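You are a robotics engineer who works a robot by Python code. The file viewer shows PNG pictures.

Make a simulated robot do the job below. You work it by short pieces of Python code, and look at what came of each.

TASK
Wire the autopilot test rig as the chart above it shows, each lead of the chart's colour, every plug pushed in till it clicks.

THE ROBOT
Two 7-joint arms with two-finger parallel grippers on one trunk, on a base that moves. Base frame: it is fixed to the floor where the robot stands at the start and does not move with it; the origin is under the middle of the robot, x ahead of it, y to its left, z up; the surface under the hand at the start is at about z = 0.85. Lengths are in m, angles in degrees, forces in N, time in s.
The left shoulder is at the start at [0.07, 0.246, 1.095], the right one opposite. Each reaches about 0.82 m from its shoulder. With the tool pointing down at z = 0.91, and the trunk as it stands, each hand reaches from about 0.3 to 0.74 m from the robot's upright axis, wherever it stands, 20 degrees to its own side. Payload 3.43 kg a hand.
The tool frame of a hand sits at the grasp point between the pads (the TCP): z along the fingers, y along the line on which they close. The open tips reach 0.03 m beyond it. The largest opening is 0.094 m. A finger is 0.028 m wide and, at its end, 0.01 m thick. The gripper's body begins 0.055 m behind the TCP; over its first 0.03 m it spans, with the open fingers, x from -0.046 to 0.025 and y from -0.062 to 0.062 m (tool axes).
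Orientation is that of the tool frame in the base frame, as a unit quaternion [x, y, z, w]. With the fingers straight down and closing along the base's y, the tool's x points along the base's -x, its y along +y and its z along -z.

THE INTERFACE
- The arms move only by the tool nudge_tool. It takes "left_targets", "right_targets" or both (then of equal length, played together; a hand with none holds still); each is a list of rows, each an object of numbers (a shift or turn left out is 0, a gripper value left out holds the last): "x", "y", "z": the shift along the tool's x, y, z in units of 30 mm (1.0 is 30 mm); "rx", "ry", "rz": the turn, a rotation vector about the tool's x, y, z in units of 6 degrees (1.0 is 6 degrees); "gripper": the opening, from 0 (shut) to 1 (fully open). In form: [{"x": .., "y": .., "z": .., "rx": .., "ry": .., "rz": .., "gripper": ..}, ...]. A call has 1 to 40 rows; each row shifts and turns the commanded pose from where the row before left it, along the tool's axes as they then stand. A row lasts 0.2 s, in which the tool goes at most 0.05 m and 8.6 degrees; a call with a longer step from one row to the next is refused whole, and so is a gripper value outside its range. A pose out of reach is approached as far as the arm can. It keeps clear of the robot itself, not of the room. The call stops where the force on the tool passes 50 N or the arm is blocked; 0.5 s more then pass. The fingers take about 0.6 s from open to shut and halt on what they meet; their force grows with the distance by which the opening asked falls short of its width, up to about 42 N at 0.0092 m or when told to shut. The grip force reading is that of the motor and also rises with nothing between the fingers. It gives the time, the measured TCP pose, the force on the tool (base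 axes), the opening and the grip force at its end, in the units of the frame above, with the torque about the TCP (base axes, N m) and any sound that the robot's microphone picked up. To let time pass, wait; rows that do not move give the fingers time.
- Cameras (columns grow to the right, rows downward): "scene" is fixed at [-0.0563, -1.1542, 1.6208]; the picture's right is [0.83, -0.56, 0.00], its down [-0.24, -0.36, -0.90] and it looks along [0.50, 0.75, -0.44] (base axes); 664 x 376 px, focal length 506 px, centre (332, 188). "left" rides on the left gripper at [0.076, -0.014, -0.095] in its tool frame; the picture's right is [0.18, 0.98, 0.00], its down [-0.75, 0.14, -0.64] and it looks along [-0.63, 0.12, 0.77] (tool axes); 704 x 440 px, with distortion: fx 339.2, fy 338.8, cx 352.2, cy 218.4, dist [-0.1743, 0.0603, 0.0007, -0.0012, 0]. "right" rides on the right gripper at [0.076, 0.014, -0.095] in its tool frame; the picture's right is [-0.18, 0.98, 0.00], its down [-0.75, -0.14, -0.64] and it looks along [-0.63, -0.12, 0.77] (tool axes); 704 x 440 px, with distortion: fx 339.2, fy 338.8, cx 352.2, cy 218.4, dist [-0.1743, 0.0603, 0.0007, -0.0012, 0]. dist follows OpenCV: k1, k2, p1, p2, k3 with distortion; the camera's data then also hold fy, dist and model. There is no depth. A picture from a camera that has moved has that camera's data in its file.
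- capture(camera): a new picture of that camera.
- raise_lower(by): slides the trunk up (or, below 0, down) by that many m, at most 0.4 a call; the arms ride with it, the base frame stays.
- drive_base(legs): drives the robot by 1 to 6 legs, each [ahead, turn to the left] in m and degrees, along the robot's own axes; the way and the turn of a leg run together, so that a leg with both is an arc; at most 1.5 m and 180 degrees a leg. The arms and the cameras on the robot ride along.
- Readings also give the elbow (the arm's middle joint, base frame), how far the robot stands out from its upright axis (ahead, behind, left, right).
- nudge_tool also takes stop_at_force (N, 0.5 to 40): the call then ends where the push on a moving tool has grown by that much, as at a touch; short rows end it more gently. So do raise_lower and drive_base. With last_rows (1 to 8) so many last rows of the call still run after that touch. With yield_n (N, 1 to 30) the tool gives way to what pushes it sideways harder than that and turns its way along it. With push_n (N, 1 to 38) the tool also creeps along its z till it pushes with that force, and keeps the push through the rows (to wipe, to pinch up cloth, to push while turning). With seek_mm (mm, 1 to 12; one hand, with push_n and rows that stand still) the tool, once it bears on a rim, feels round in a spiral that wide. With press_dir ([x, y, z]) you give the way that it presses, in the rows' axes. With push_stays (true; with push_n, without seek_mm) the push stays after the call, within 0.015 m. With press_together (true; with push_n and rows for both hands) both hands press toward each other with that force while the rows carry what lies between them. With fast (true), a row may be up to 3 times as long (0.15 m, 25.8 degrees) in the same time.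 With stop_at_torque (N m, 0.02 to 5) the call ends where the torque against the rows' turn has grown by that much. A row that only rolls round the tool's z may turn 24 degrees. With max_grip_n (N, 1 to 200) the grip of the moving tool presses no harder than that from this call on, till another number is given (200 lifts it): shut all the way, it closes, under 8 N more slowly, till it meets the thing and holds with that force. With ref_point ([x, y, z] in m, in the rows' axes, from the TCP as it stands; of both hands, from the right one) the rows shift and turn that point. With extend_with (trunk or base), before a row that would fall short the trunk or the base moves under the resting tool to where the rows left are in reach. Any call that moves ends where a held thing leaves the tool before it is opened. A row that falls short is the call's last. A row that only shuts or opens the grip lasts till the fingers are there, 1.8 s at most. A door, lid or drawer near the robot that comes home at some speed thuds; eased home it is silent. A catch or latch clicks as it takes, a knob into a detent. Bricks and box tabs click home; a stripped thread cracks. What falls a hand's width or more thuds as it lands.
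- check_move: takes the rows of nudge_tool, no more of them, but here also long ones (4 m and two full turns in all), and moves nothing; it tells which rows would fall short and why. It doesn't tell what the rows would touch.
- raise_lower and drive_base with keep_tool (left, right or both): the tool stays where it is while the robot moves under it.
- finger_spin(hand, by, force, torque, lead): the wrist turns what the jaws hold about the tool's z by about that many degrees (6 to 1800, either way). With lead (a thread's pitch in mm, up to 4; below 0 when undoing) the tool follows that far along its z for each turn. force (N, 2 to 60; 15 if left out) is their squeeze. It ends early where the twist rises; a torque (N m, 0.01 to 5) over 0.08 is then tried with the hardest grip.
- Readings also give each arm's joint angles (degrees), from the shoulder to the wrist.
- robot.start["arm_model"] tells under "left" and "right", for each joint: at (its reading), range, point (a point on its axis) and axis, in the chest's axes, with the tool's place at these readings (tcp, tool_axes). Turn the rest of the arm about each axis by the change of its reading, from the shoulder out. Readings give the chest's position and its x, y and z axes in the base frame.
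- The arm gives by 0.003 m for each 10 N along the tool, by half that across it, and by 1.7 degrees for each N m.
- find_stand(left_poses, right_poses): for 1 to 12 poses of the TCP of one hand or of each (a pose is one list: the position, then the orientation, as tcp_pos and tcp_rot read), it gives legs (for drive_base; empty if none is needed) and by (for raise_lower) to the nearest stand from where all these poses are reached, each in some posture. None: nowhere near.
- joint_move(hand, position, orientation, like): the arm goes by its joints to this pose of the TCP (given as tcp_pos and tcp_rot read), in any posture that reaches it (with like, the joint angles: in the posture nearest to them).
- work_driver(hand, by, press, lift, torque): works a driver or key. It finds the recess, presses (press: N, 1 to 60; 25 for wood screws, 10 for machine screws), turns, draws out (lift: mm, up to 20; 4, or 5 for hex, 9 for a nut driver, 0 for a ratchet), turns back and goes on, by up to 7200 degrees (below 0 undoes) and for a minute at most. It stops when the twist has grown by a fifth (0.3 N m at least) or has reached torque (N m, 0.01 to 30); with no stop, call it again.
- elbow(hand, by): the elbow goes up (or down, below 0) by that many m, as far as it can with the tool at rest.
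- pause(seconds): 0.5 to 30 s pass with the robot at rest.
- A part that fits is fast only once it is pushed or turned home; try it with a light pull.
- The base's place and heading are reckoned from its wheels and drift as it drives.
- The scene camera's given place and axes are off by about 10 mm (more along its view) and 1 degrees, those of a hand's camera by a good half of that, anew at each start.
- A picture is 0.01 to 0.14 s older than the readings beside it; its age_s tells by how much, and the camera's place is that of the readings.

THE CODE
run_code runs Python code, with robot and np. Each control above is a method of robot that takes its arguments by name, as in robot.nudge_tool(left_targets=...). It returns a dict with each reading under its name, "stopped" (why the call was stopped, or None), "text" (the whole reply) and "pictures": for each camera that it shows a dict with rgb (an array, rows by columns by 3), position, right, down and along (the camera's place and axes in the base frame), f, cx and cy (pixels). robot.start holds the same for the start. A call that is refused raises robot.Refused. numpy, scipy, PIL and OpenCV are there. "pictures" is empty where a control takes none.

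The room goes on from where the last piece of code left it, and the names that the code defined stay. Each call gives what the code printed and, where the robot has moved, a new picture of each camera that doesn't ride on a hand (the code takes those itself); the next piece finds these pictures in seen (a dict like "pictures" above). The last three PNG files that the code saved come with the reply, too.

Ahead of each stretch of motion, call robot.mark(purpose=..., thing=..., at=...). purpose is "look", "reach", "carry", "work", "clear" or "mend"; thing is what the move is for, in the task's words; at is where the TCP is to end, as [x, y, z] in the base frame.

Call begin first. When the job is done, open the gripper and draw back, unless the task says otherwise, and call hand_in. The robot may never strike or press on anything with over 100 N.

Request:
begin()

```text
The code runs in /workdir/runs/start0.
time: 0.0
left_tcp_pos: [0.48, 0.1003, 1.2787]
left_tcp_rot: [0.0, 1.0, 0.0, 0.0]
left_wrist_force: [-0.8, -1.0, 0.5]
left_moment: [0.0, -0.01, 0.01]
left_gripper_width: 0.0939
left_grasp_force: 0.0
left_joint angles: [158.3, 3.8, 36.6, 58.8, 32.5, -132.5, 78.1]
left_elbow: [0.2011, 0.2458, 1.3546]
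right_tcp_pos: [0.3635, -0.2187, 1.2975]
right_tcp_rot: [-0.001, 1.0, 0.001, 0.001]
right_wrist_force: [-0.6, 0.3, -0.2]
right_moment: [-0.02, 0.04, -0.02]
right_gripper_width: 0.0938
right_grasp_force: 0.0
right_joint angles: [169.6, 37.8, 53.3, 88.3, 28.1, -149.7, 103.5]
right_elbow: [0.1298, -0.4044, 1.3291]
trunk travel left (down, up): [-0.675, 0.165]
robot x, y, heading: [-0.003, 0.0014, 0.0]
stands out: [0.532, 0.272, 0.323, 0.485]
chest position: [-0.0002, 0.0004, 1.0962]
chest axes: [[1.0, 0.0, -0.0001], [0.0, 1.0, 0.0001], [0.0001, -0.0001, 1.0]]
at 0 s; pictures: scene
```

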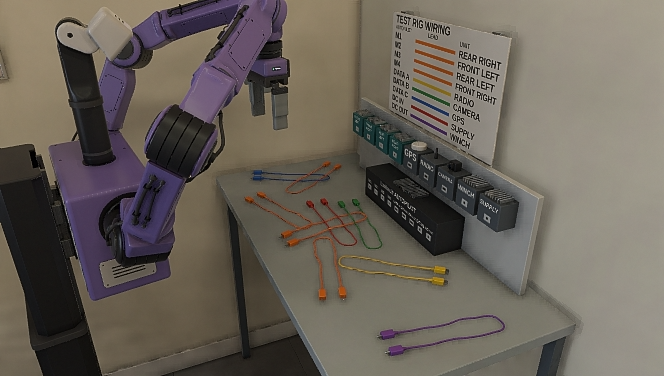

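```python
import numpy as np, cv2, json
from PIL import Image
print(robot.start.keys())
print({k:v for k,v in robot.start.items() if k not in ('pictures','text')})
P={}
for c in ['scene','left','right']:
    r=robot.capture(camera=c)
    p=r['pictures'][c]
    P[c]=p
    print(c,{k:v for k,v in p.items() if k!='rgb'})
    im=Image.fromarray(p['rgb'])
    im=im.resize((im.width*2,im.height*2),Image.LANCZOS)
    im.save(f'{c}0.png')
```

```text
dict_keys(['stopped', 'text', 'time', 'left_tcp_pos', 'left_tcp_rot', 'left_wrist_force', 'left_moment', 'left_gripper_width', 'left_grasp_force', 'left_joint angles', 'left_elbow', 'right_tcp_pos', 'right_tcp_rot', 'right_wrist_force', 'right_moment', 'right_gripper_width', 'right_grasp_force', 'right_joint angles', 'right_elbow', 'trunk travel left (down, up)', 'robot x, y, heading', 'stands out', 'chest position', 'chest axes', 'pictures', 'arm_model'])
{'stopped': None, 'time': 0.0, 'left_tcp_pos': [0.48, 0.1003, 1.2787], 'left_tcp_rot': [0.0, 1.0, 0.0, 0.0], 'left_wrist_force': [-0.8, -1.0, 0.5], 'left_moment': [0.0, -0.01, 0.01], 'left_gripper_width': 0.0939, 'left_grasp_force': 0.0, 'left_joint angles': [158.3, 3.8, 36.6, 58.8, 32.5, -132.5, 78.1], 'left_elbow': [0.2011, 0.2458, 1.3546], 'right_tcp_pos': [0.3635, -0.2187, 1.2975], 'right_tcp_rot': [-0.001, 1.0, 0.001, 0.001], 'right_wrist_force': [-0.6, 0.3, -0.2], 'right_moment': [-0.02, 0.04, -0.02], 'right_gripper_width': 0.0938, 'right_grasp_force': 0.0, 'right_joint angles': [169.6, 37.8, 53.3, 88.3, 28.1, -149.7, 103.5], 'right_elbow': [0.1298, -0.4044, 1.3291], 'trunk travel left (down, up)': [-0.675, 0.165], 'robot x, y, heading': [-0.003, 0.0014, 0.0], 'stands out': [0.532, 0.272, 0.323, 0.485], 'chest position': [-0.0002, 0.0004, 1.0962], 'chest axes': [[1.0, 0.0,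 -0.0001], [0.0, 1.0, 0.0001], [0.0001, -0.0001, 1.0]], 'arm_model': {'left': {'at': [158.28, 3.78, 36.6, 58.81, 32.46, -132.52, 78.12], 'range': [[-66.0, 170.0], [-23.0, 147.0], [-147.0, 147.0], [2.0, 144.0], [-164.0, 164.0], [-164.0, 164.0], [-172.0, 172.0]], 'point': [[0.0699, 0.1772, 0.0001], [0.0699, 0.2464, 0.0001], [0.1019, 0.2521, 0.0806], [0.1993, 0.2478, 0.2607], [0.2871, 0.2078, 0.3158], [0.4785, 0.0998, 0.3743], [0.4786, 0.0998, 0.3193]], 'axis': [[0.0, -1.0, 0.0001], [-0.929, 0.0, 0.37], [-0.3692, -0.066, -0.927], [0.5343, 0.801, -0.2699], [-0.8417, 0.4748, -0.2572], [-0.8476, -0.1784, 0.4998], [-0.0005, 0.0004, 1.0]], 'slides': [False, False, False, False, False, False, False], 'tcp': [0.4786, 0.0998, 0.1843], 'tool_axes': [[-1.0, -0.0003, -0.0005], [-0.0003, 1.0, -0.0004], [0.0005, -0.0004, -1.0]]}, 'right': {'at': [169.6, 37.83, 53.3, 88.26, 28.06, -149.69, 103.47], 'range': [[-66.0, 170.0], [-23.0, 147.0], [-147.0, 147.0], [2.0, 144.0], [-164.0, 164.0], [-164.0, 164.0], [-172.0, 172.0]], 'point': [[0.0699, -0.177, 0.0001], [0.0699, -0.2462, 0.0001], [0.0823, -0.2995, 0.0676], [0.1312, -0.405, 0.2362], [0.2077, -0.358, 0.3016], [0.3624, -0.2183, 0.3924], [0.3626, -0.2182, 0.3374]], 'axis': [[0.0, -1.0, 0.0001], [0.9836, 0.0, -0.1804], [0.1425, -0.6133, 0.7769], [-0.7225, 0.472, 0.5051], [0.6805, 0.6143, 0.3993], [0.8429, 0.2041, -0.4979], [0.0025, 0.0008, -1.0]], 'slides': [False, False, False, False, False, False, False], 'tcp': [0.3629, -0.2181, 0.2024], 'tool_axes': [[-1.0, -0.0024, -0.0025], [-0.0024, 1.0, 0.0008], [0.0025, 0.0008, -1.0]]}}}
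scene {'position': array([-0.0563, -1.1542,  1.6208]), 'right': array([ 0.83  , -0.5578,  0.    ]), 'down': array([-0.245 , -0.3645, -0.8984]), 'along': array([ 0.5011,  0.7457, -0.4392]), 'f': 505.8, 'cx': 332.0, 'cy': 188.0, 'age_s': 0.098}
left {'position': array([0.4031, 0.0854, 1.3743]), 'right': array([-0.1833,  0.983 , -0.0017]), 'down': array([0.7531, 0.1416, 0.6425]), 'along': array([ 0.6318,  0.1165, -0.7662]), 'f': 339.2, 'cx': 352.2, 'cy': 218.4, 'fy': 338.8, 'dist': array([-0.1743,  0.0603,  0.0007, -0.0012,  0.    ]), 'model': 'radial', 'age_s': 0.024}
right {'position': array([ 0.2886, -0.2037,  1.3924]), 'right': array([0.1821, 0.9832, 0.0025]), 'down': array([ 0.7521, -0.1409,  0.6439]), 'along': array([ 0.6334, -0.1153, -0.7652]), 'f': 339.2, 'cx': 352.2, 'cy': 218.4, 'fy': 338.8, 'dist': array([-0.1743,  0.0603,  0.0007, -0.0012,  0.    ]), 'model': 'radial', 'age_s': 0.03}
at 0 s; pictures: scene0.png, left0.png, right0.png
```

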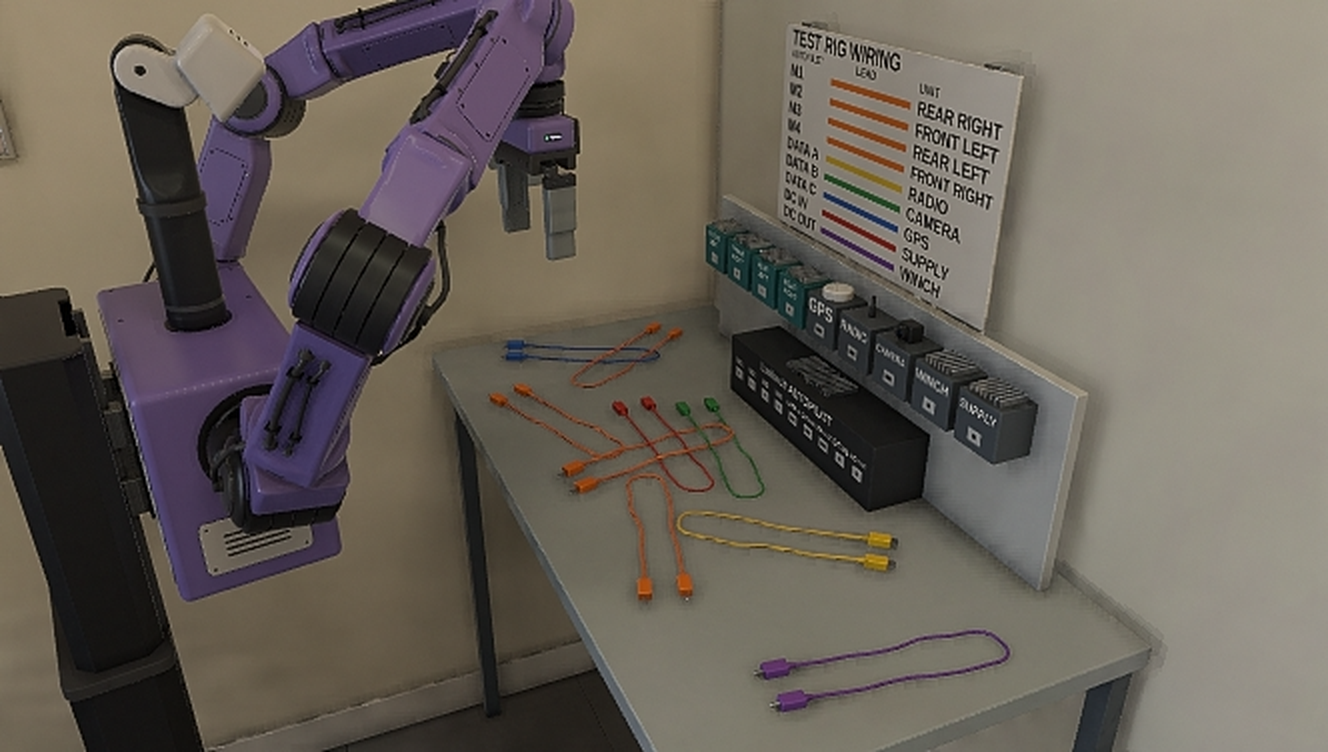

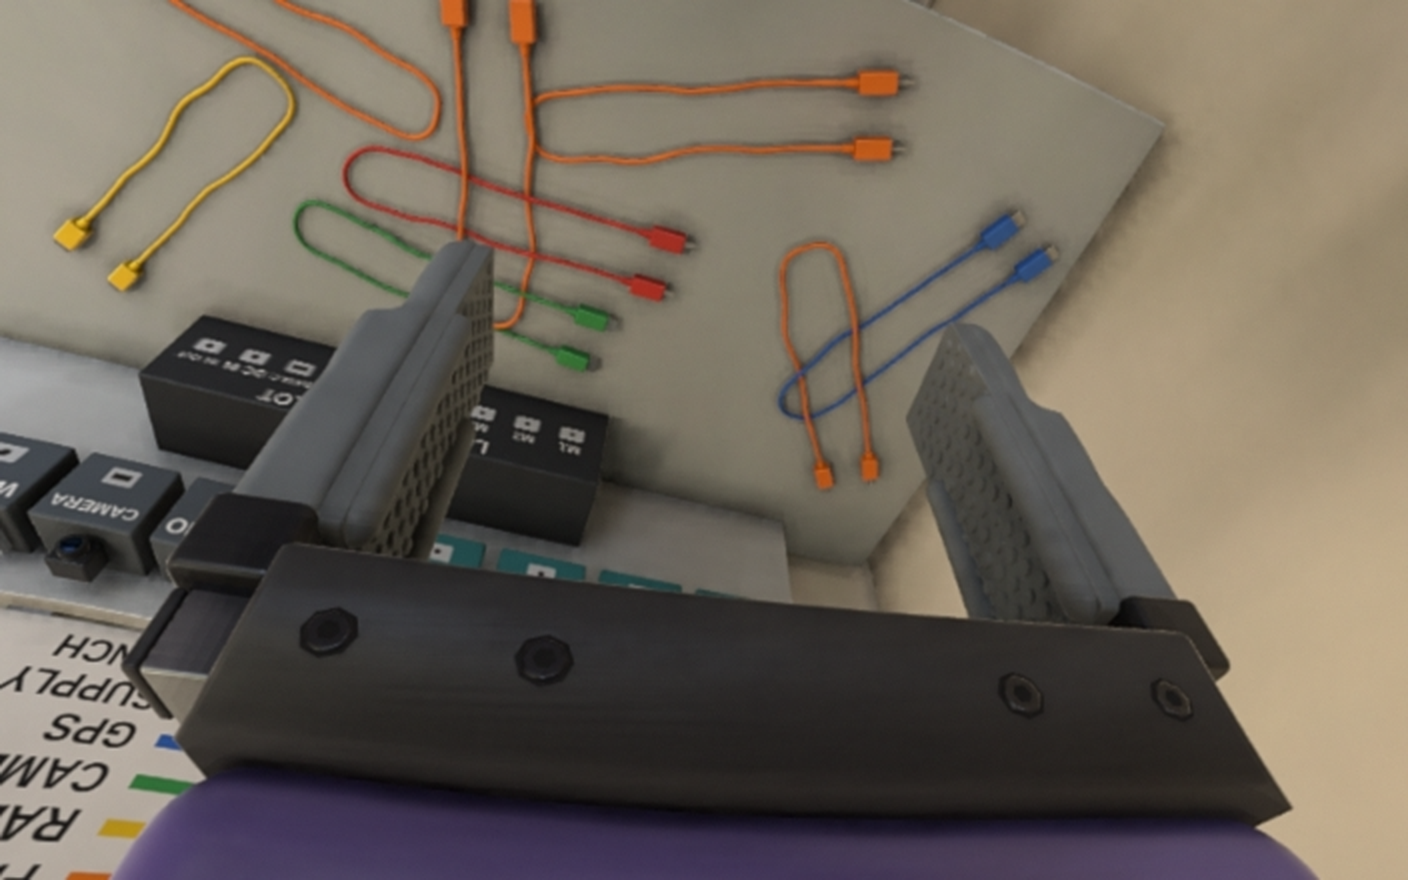

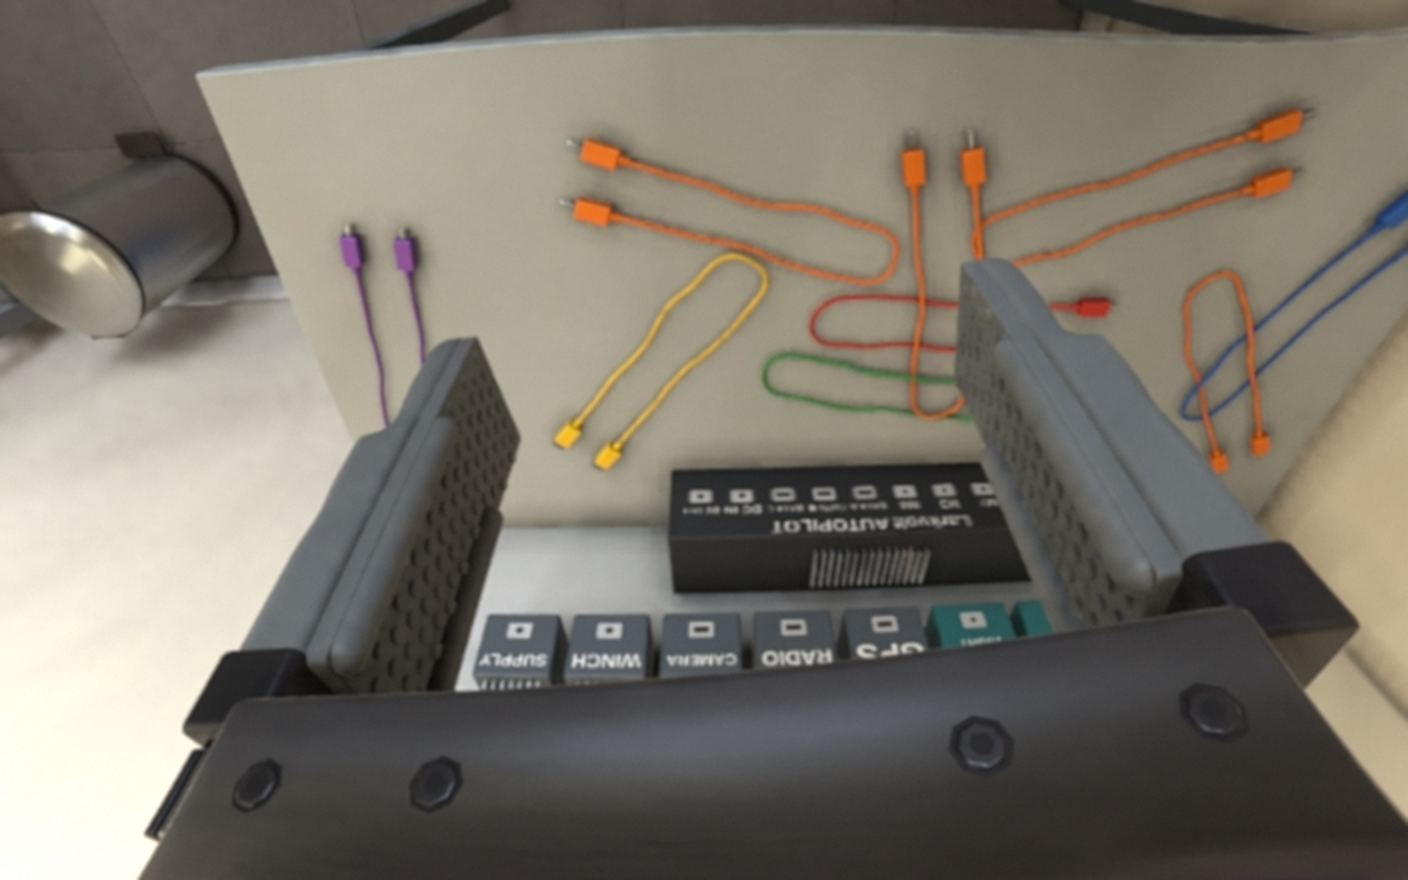

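```python
from scipy.spatial.transform import Rotation as Rot
def cap(c,n=1):
    acc=None
    for i in range(n):
        p=robot.capture(camera=c)['pictures'][c]
        acc=p['rgb'].astype(float) if acc is None else acc+p['rgb']
    p=dict(p); p['rgb']=np.clip(acc/n,0,255).round().astype(np.uint8); p['rgbf']=acc/n
    return p
def crop(p,box,s,name,grid=0):
    x0,y0,x1,y1=box
    im=p['rgb'][y0:y1,x0:x1]
    im=cv2.resize(im,None,fx=s,fy=s,interpolation=cv2.INTER_CUBIC)
    if grid:
        im=im.copy()
        for x in range((x0//grid+1)*grid,x1,grid):
            X=int((x-x0+0.5)*s); cv2.line(im,(X,0),(X,8),(255,255,0),1); cv2.putText(im,str(x),(X-12,20),0,0.4,(255,255,0),1)
        for y in range((y0//grid+1)*grid,y1,grid):
            Y=int((y-y0+0.5)*s); cv2.line(im,(0,Y),(8,Y),(255,255,0),1); cv2.putText(im,str(y),(10,Y+4),0,0.4,(255,255,0),1)
    Image.fromarray(im).save(name)
    return im
S0=cap('scene',8); L0=cap('left',6); R0=cap('right',6)
crop(S0,(340,0,540,160),7,'a.png',20)
crop(S0,(340,95,540,270),7,'b.png',20)
crop(S0,(220,145,520,376),5,'c.png',20)
```

```text
at 0 s; pictures: a.png, b.png, c.png
```

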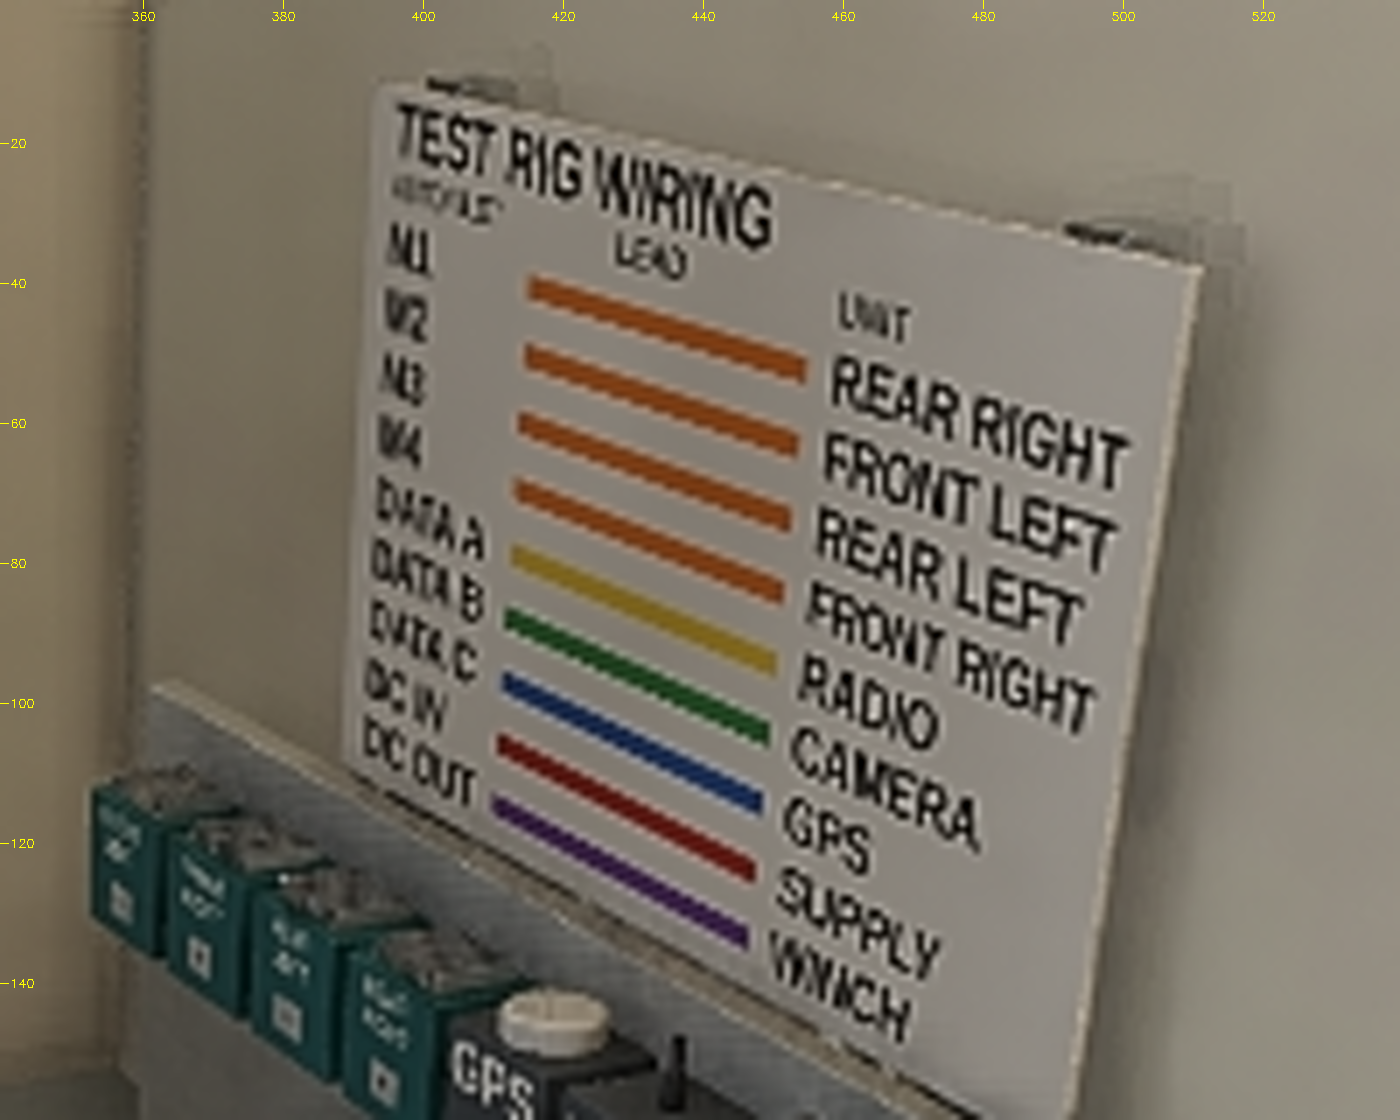

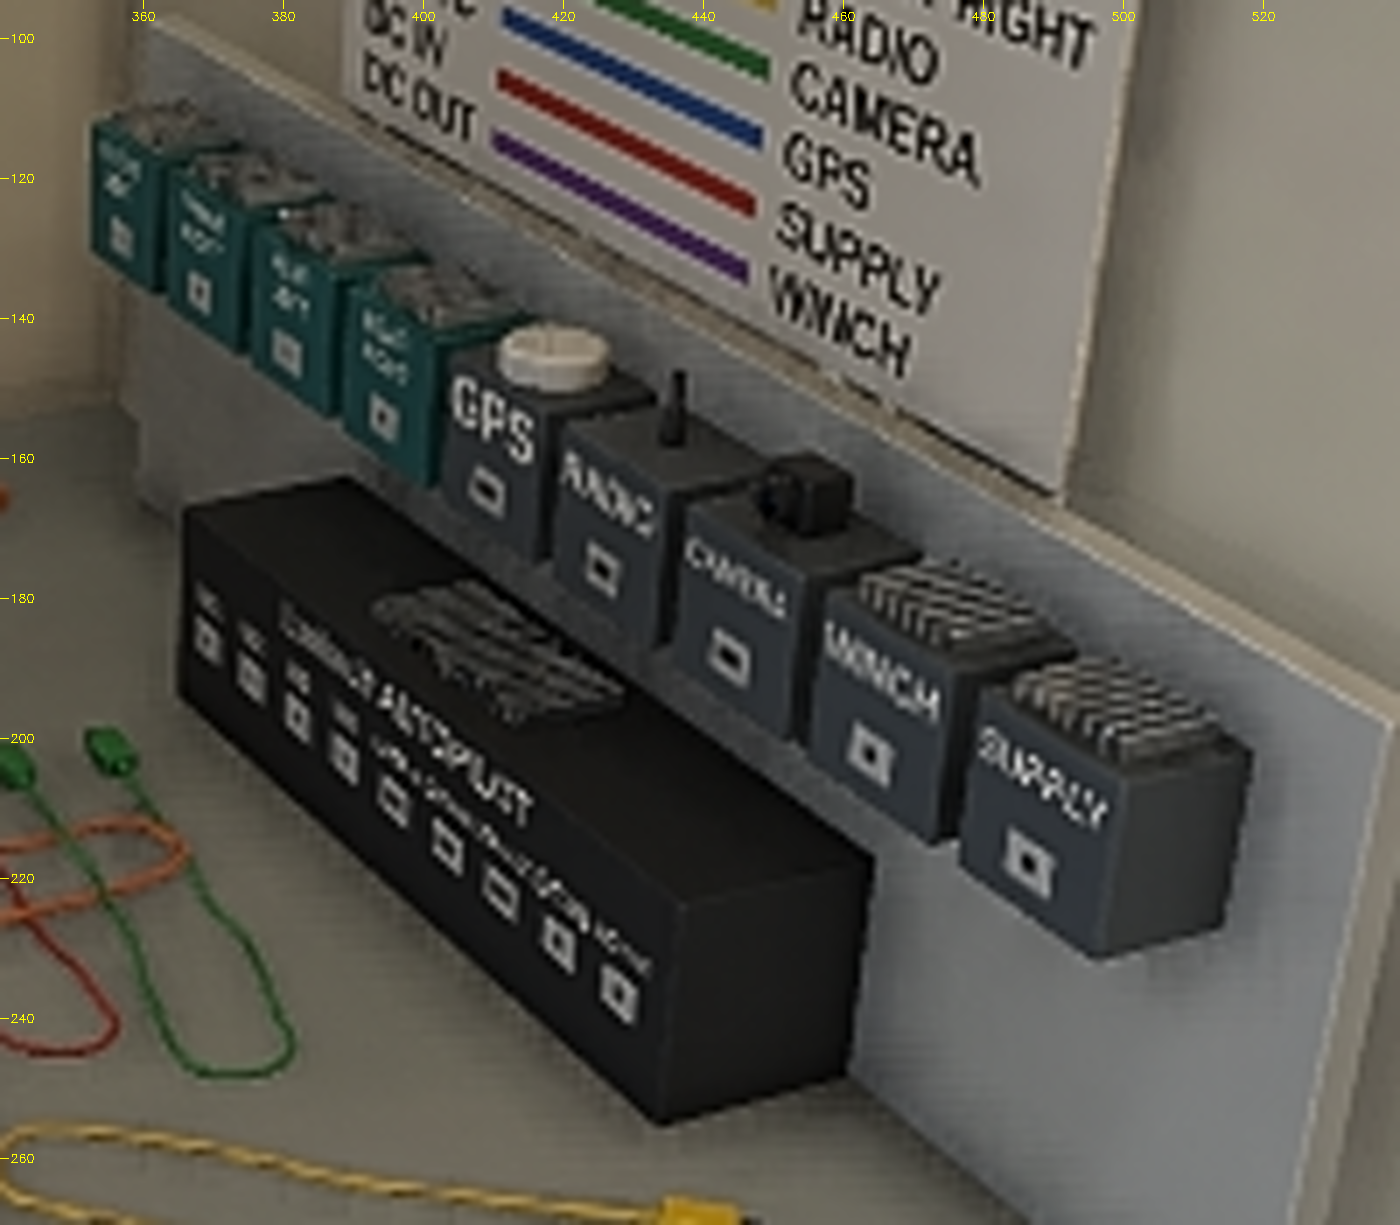

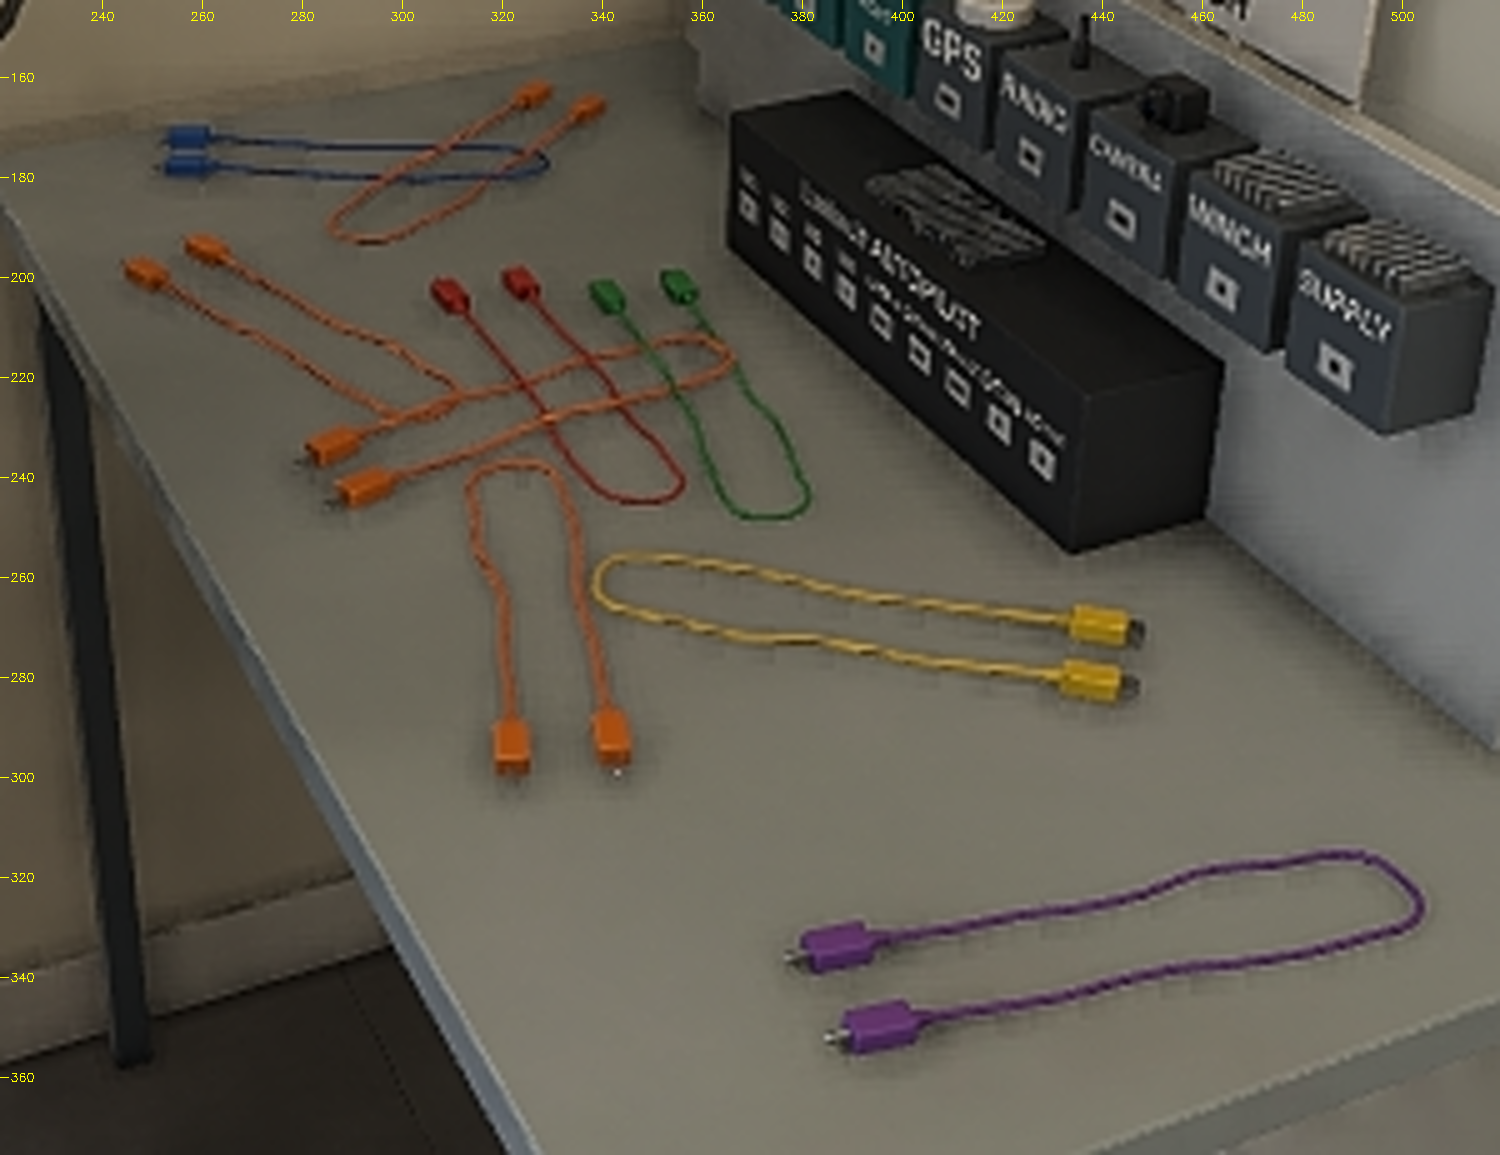

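```python
crop(R0,(220,215,540,350),5,'a.png',20)
crop(L0,(0,140,380,320),4,'b.png',20)
crop(R0,(260,40,680,250),4,'c.png',20)
```

```text
at 0 s; pictures: a.png, b.png, c.png
```

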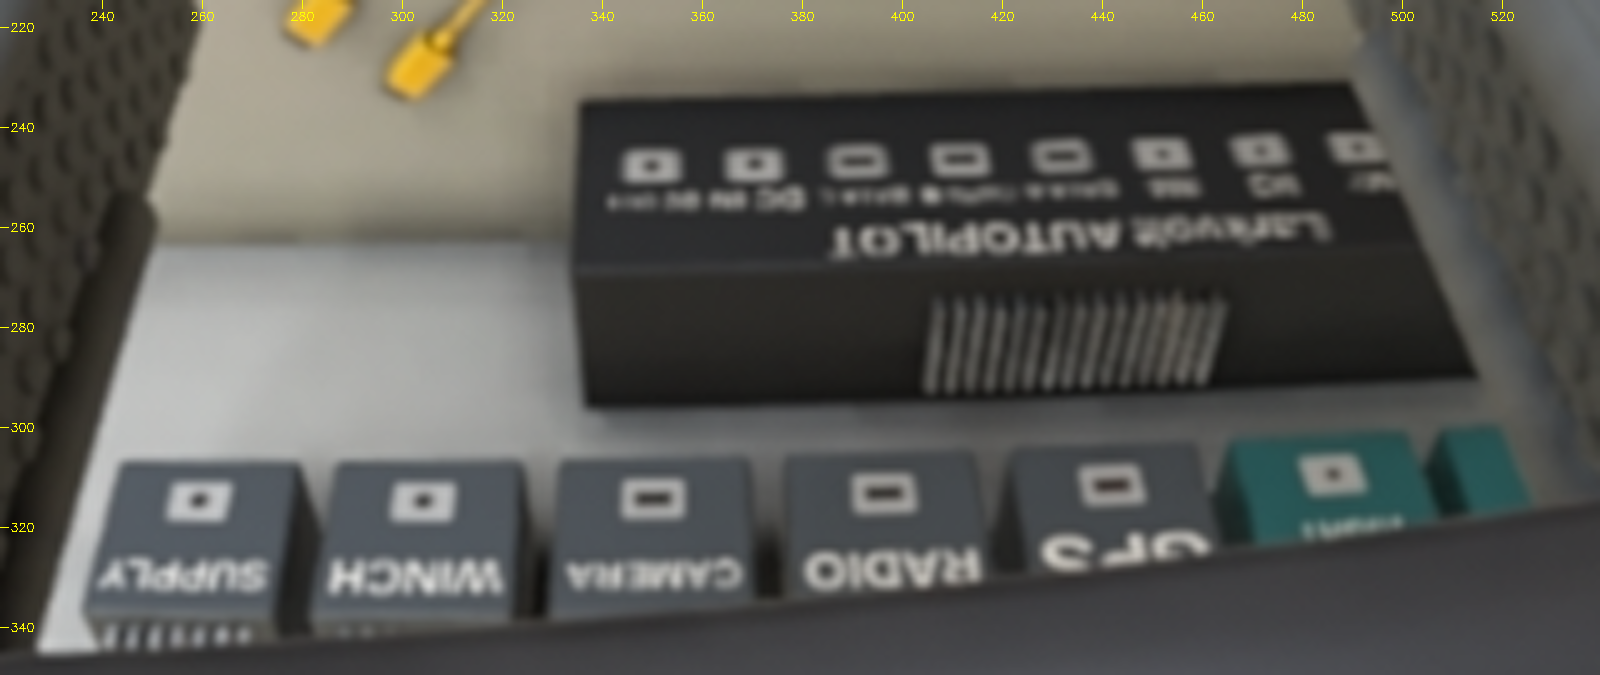

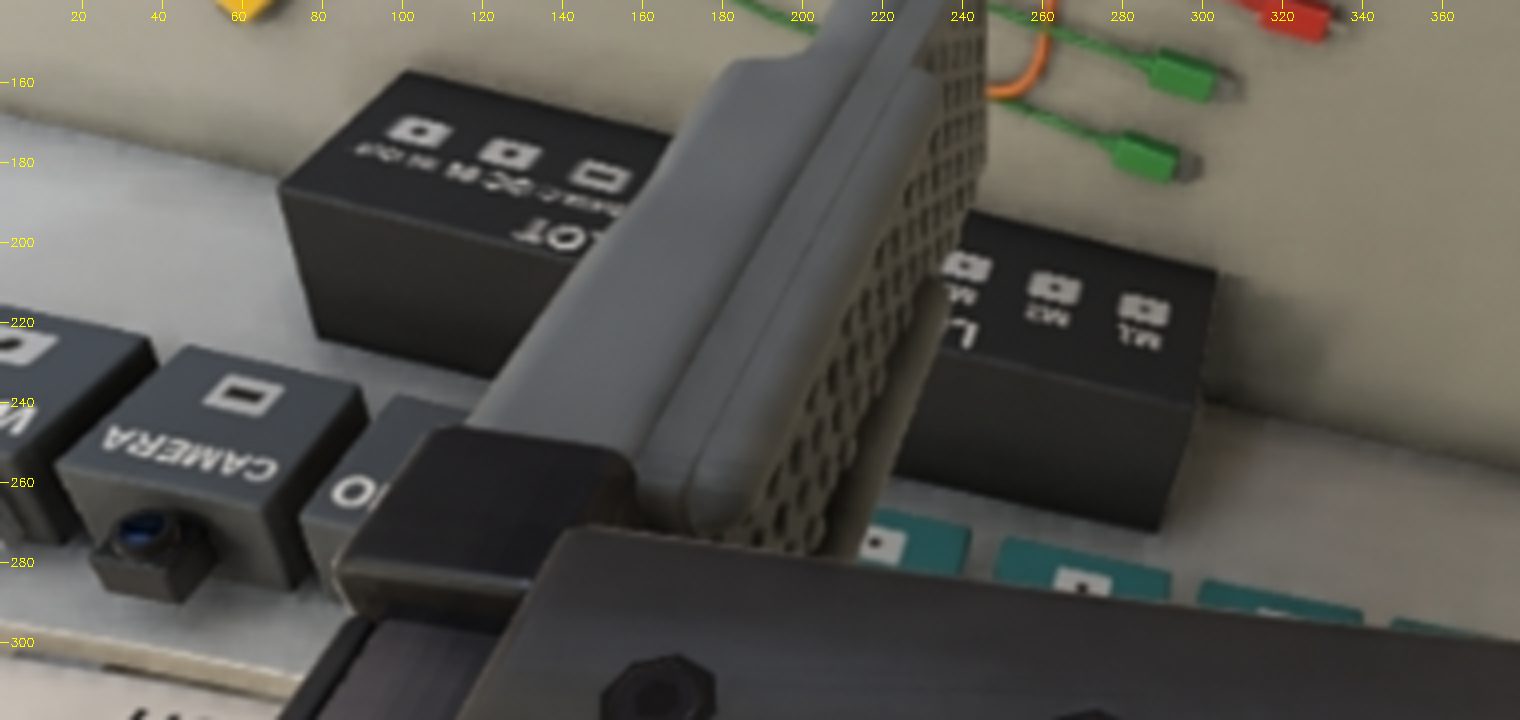

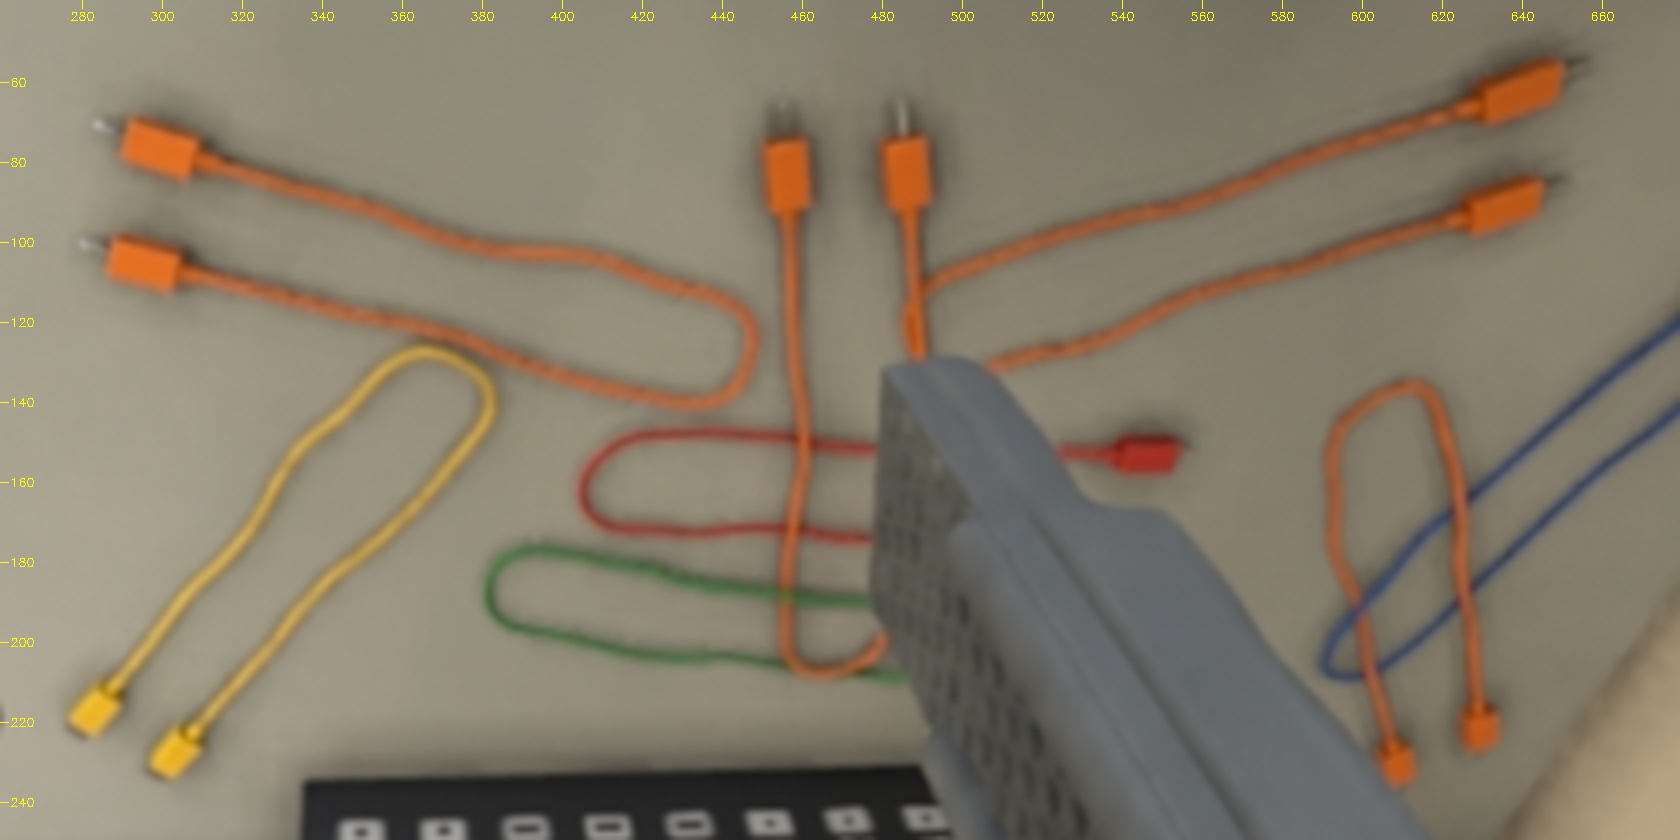

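```python
def Kd(p):
    K=np.array([[p['f'],0,p['cx']],[0,p.get('fy',p['f']),p['cy']],[0,0,1.]])
    return K,np.array(p.get('dist',np.zeros(5)),float)
def Rc(p):
    M=np.array([p['right'],p['down'],p['along']],float).T
    u,s,vt=np.linalg.svd(M); return u@vt
def ray(p,uv):
    K,d=Kd(p)
    n=cv2.undistortPointsIter(np.array([[uv]],float),K,d,None,None,(cv2.TERM_CRITERIA_COUNT|cv2.TERM_CRITERIA_EPS,50,1e-10))[0,0]
    v=Rc(p)@np.array([n[0],n[1],1.]); return np.array(p['position'],float),v/np.linalg.norm(v)
def proj(p,X):
    K,d=Kd(p); X=np.atleast_2d(np.array(X,float))
    c=(X-np.array(p['position']))@Rc(p)
    uv,_=cv2.projectPoints(c.reshape(-1,1,3),np.zeros(3),np.zeros(3),K,d)
    return uv.reshape(-1,2).squeeze()
def onz(p,uv,z):
    o,v=ray(p,uv); return o+v*(z-o[2])/v[2]
def onplane(p,uv,n,d):
    o,v=ray(p,uv); n=np.array(n,float); return o+v*(d-o@n)/(v@n)
def tri(obs):
    A=np.zeros((3,3));b=np.zeros(3);rs=[]
    for p,uv in obs:
        o,v=ray(p,uv);M=np.eye(3)-np.outer(v,v);A+=M;b+=M@o;rs.append((o,v))
    X=np.linalg.solve(A,b)
    return X,[round(float(np.linalg.norm(np.cross(X-o,v)))*1000,1) for o,v in rs]
np.set_printoptions(precision=4,suppress=True,linewidth=150)
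def c2(box,s,X,Y): return (box[0]+X/s-0.5+0.5/s, box[1]+Y/s-0.5+0.5/s)
bS=(340,95);bR=(220,215);bL=(0,140)
sS={'M1':(207,642),'M2':(251,680),'M3':(297,718),'M4':(344,759),'A':(394,802),'B':(447,848),'C':(501,893),'IN':(559,944),'OUT':(619,996),
'U1':(121,240),'U2':(199,295),'U3':(286,352),'U4':(384,417),'GPS':(487,491),'RADIO':(603,569),'CAMERA':(729,657),'WINCH':(870,754),'SUPPLY':(1029,863)}
sR={'OUT':(652,165),'IN':(755,164),'C':(858,161),'B':(960,159),'A':(1061,156),'M4':(1162,154),'M3':(1260,150),'M2':(1357,148),
'SUPPLY':(199,500),'WINCH':(423,500),'CAMERA':(653,498),'RADIO':(884,493),'GPS':(1111,485),'U4':(1333,474)}
sL={'OUT':(420,131),'IN':(510,153),'C':(601,176),'M3':(966,266),'M2':(1054,288),'M1':(1143,310),'CAMERA':(245,395),'WINCH':(8,343),'U4':(876,542),'U3':(1082,586)}
for k in sS:
    obs=[(S0,c2(bS,7,*sS[k]))]
    if k in sR: obs.append((R0,c2(bR,5,*sR[k])))
    if k in sL: obs.append((L0,c2(bL,4,*sL[k])))
    if len(obs)>1: print(k,*tri(obs), tri(obs[1:]) if len(obs)==3 else '')
```

```text
M1 [0.8652 0.0283 0.877 ] [24.3, 24.3] 
M2 [ 0.855  -0.007   0.8761] [28.8, 15.4, 20.5] (array([ 0.8108, -0.0054,  0.9029]), [4.0, 4.0])
M3 [ 0.8479 -0.0504  0.8764] [28.4, 14.9, 19.8] (array([ 0.807 , -0.0461,  0.9002]), [3.6, 3.6])
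M4 [ 0.8685 -0.0787  0.8648] [17.5, 17.5] 
A [ 0.8583 -0.1253  0.8668] [17.3, 17.3] 
B [ 0.8496 -0.1707  0.8679] [16.9, 16.9] 
C [ 0.8177 -0.2252  0.8797] [25.2, 14.0, 16.7] (array([ 0.7835, -0.2127,  0.8997]), [1.9, 1.9])
IN [ 0.8106 -0.2689  0.88  ] [24.2, 13.7, 16.1] (array([ 0.7774, -0.2545,  0.8998]), [1.7, 1.7])
OUT [ 0.8033 -0.3121  0.8803] [23.4, 13.5, 15.0] (array([ 0.7722, -0.2965,  0.8987]), [1.0, 1.0])
U3 [0.9102 0.0259 1.0132] [21.6, 21.6] 
U4 [ 0.8915 -0.0548  1.0148] [24.7, 15.1, 19.3] (array([ 0.8442, -0.0509,  1.0342]), [4.3, 4.3])
GPS [ 0.904  -0.1282  1.0074] [13.2, 13.2] 
RADIO [ 0.8831 -0.2209  1.0114] [13.2, 13.2] 
CAMERA [ 0.843  -0.3191  1.0203] [19.8, 12.1, 14.4] (array([ 0.8102, -0.3029,  1.0332]), [1.6, 1.6])
WINCH [ 0.827  -0.4061  1.022 ] [18.6, 11.3, 13.0] (array([ 0.7976, -0.3874,  1.0333]), [1.0, 1.0])
SUPPLY [ 0.8247 -0.4896  1.0205] [12.1, 12.1]
at 0 s; pictures: none, as the robot has not moved
```

```python
crop(L0,(200,0,600,260),4,'a.png',20)
crop(R0,(80,0,400,260),4,'b.png',20)
crop(S0,(200,0,340,150),8,'c.png',20)
for nm,p,uv in [('R corner near right',R0,(98.5,37.5)),('R edge',R0,(400,13)),('R edge',R0,(650,17)),('L corner near left',L0,(581,62)),('L far left',L0,(432,281)),('L edge',L0,(460,3)),
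   ('S nl',S0,(216,174)),('S fr',S0,(576,323)),('S e',S0,(327,375))]:
    print(nm,onz(p,uv,0.85))
```

```text
R corner near right [ 0.2999 -0.6074  0.85  ]
R edge [ 0.3675 -0.1462  0.85  ]
R edge [0.4252 0.2357 0.85  ]
L corner near left [0.4526 0.4603 0.85  ]
L far left [0.995  0.3923 0.85  ]
L edge [0.4222 0.2411 0.85  ]
S nl [0.5344 0.4898 0.85  ]
S fr [ 0.8929 -0.7236  0.85  ]
S e [ 0.3457 -0.5382  0.85  ]
at 0 s; pictures: a.png, b.png, c.png
```

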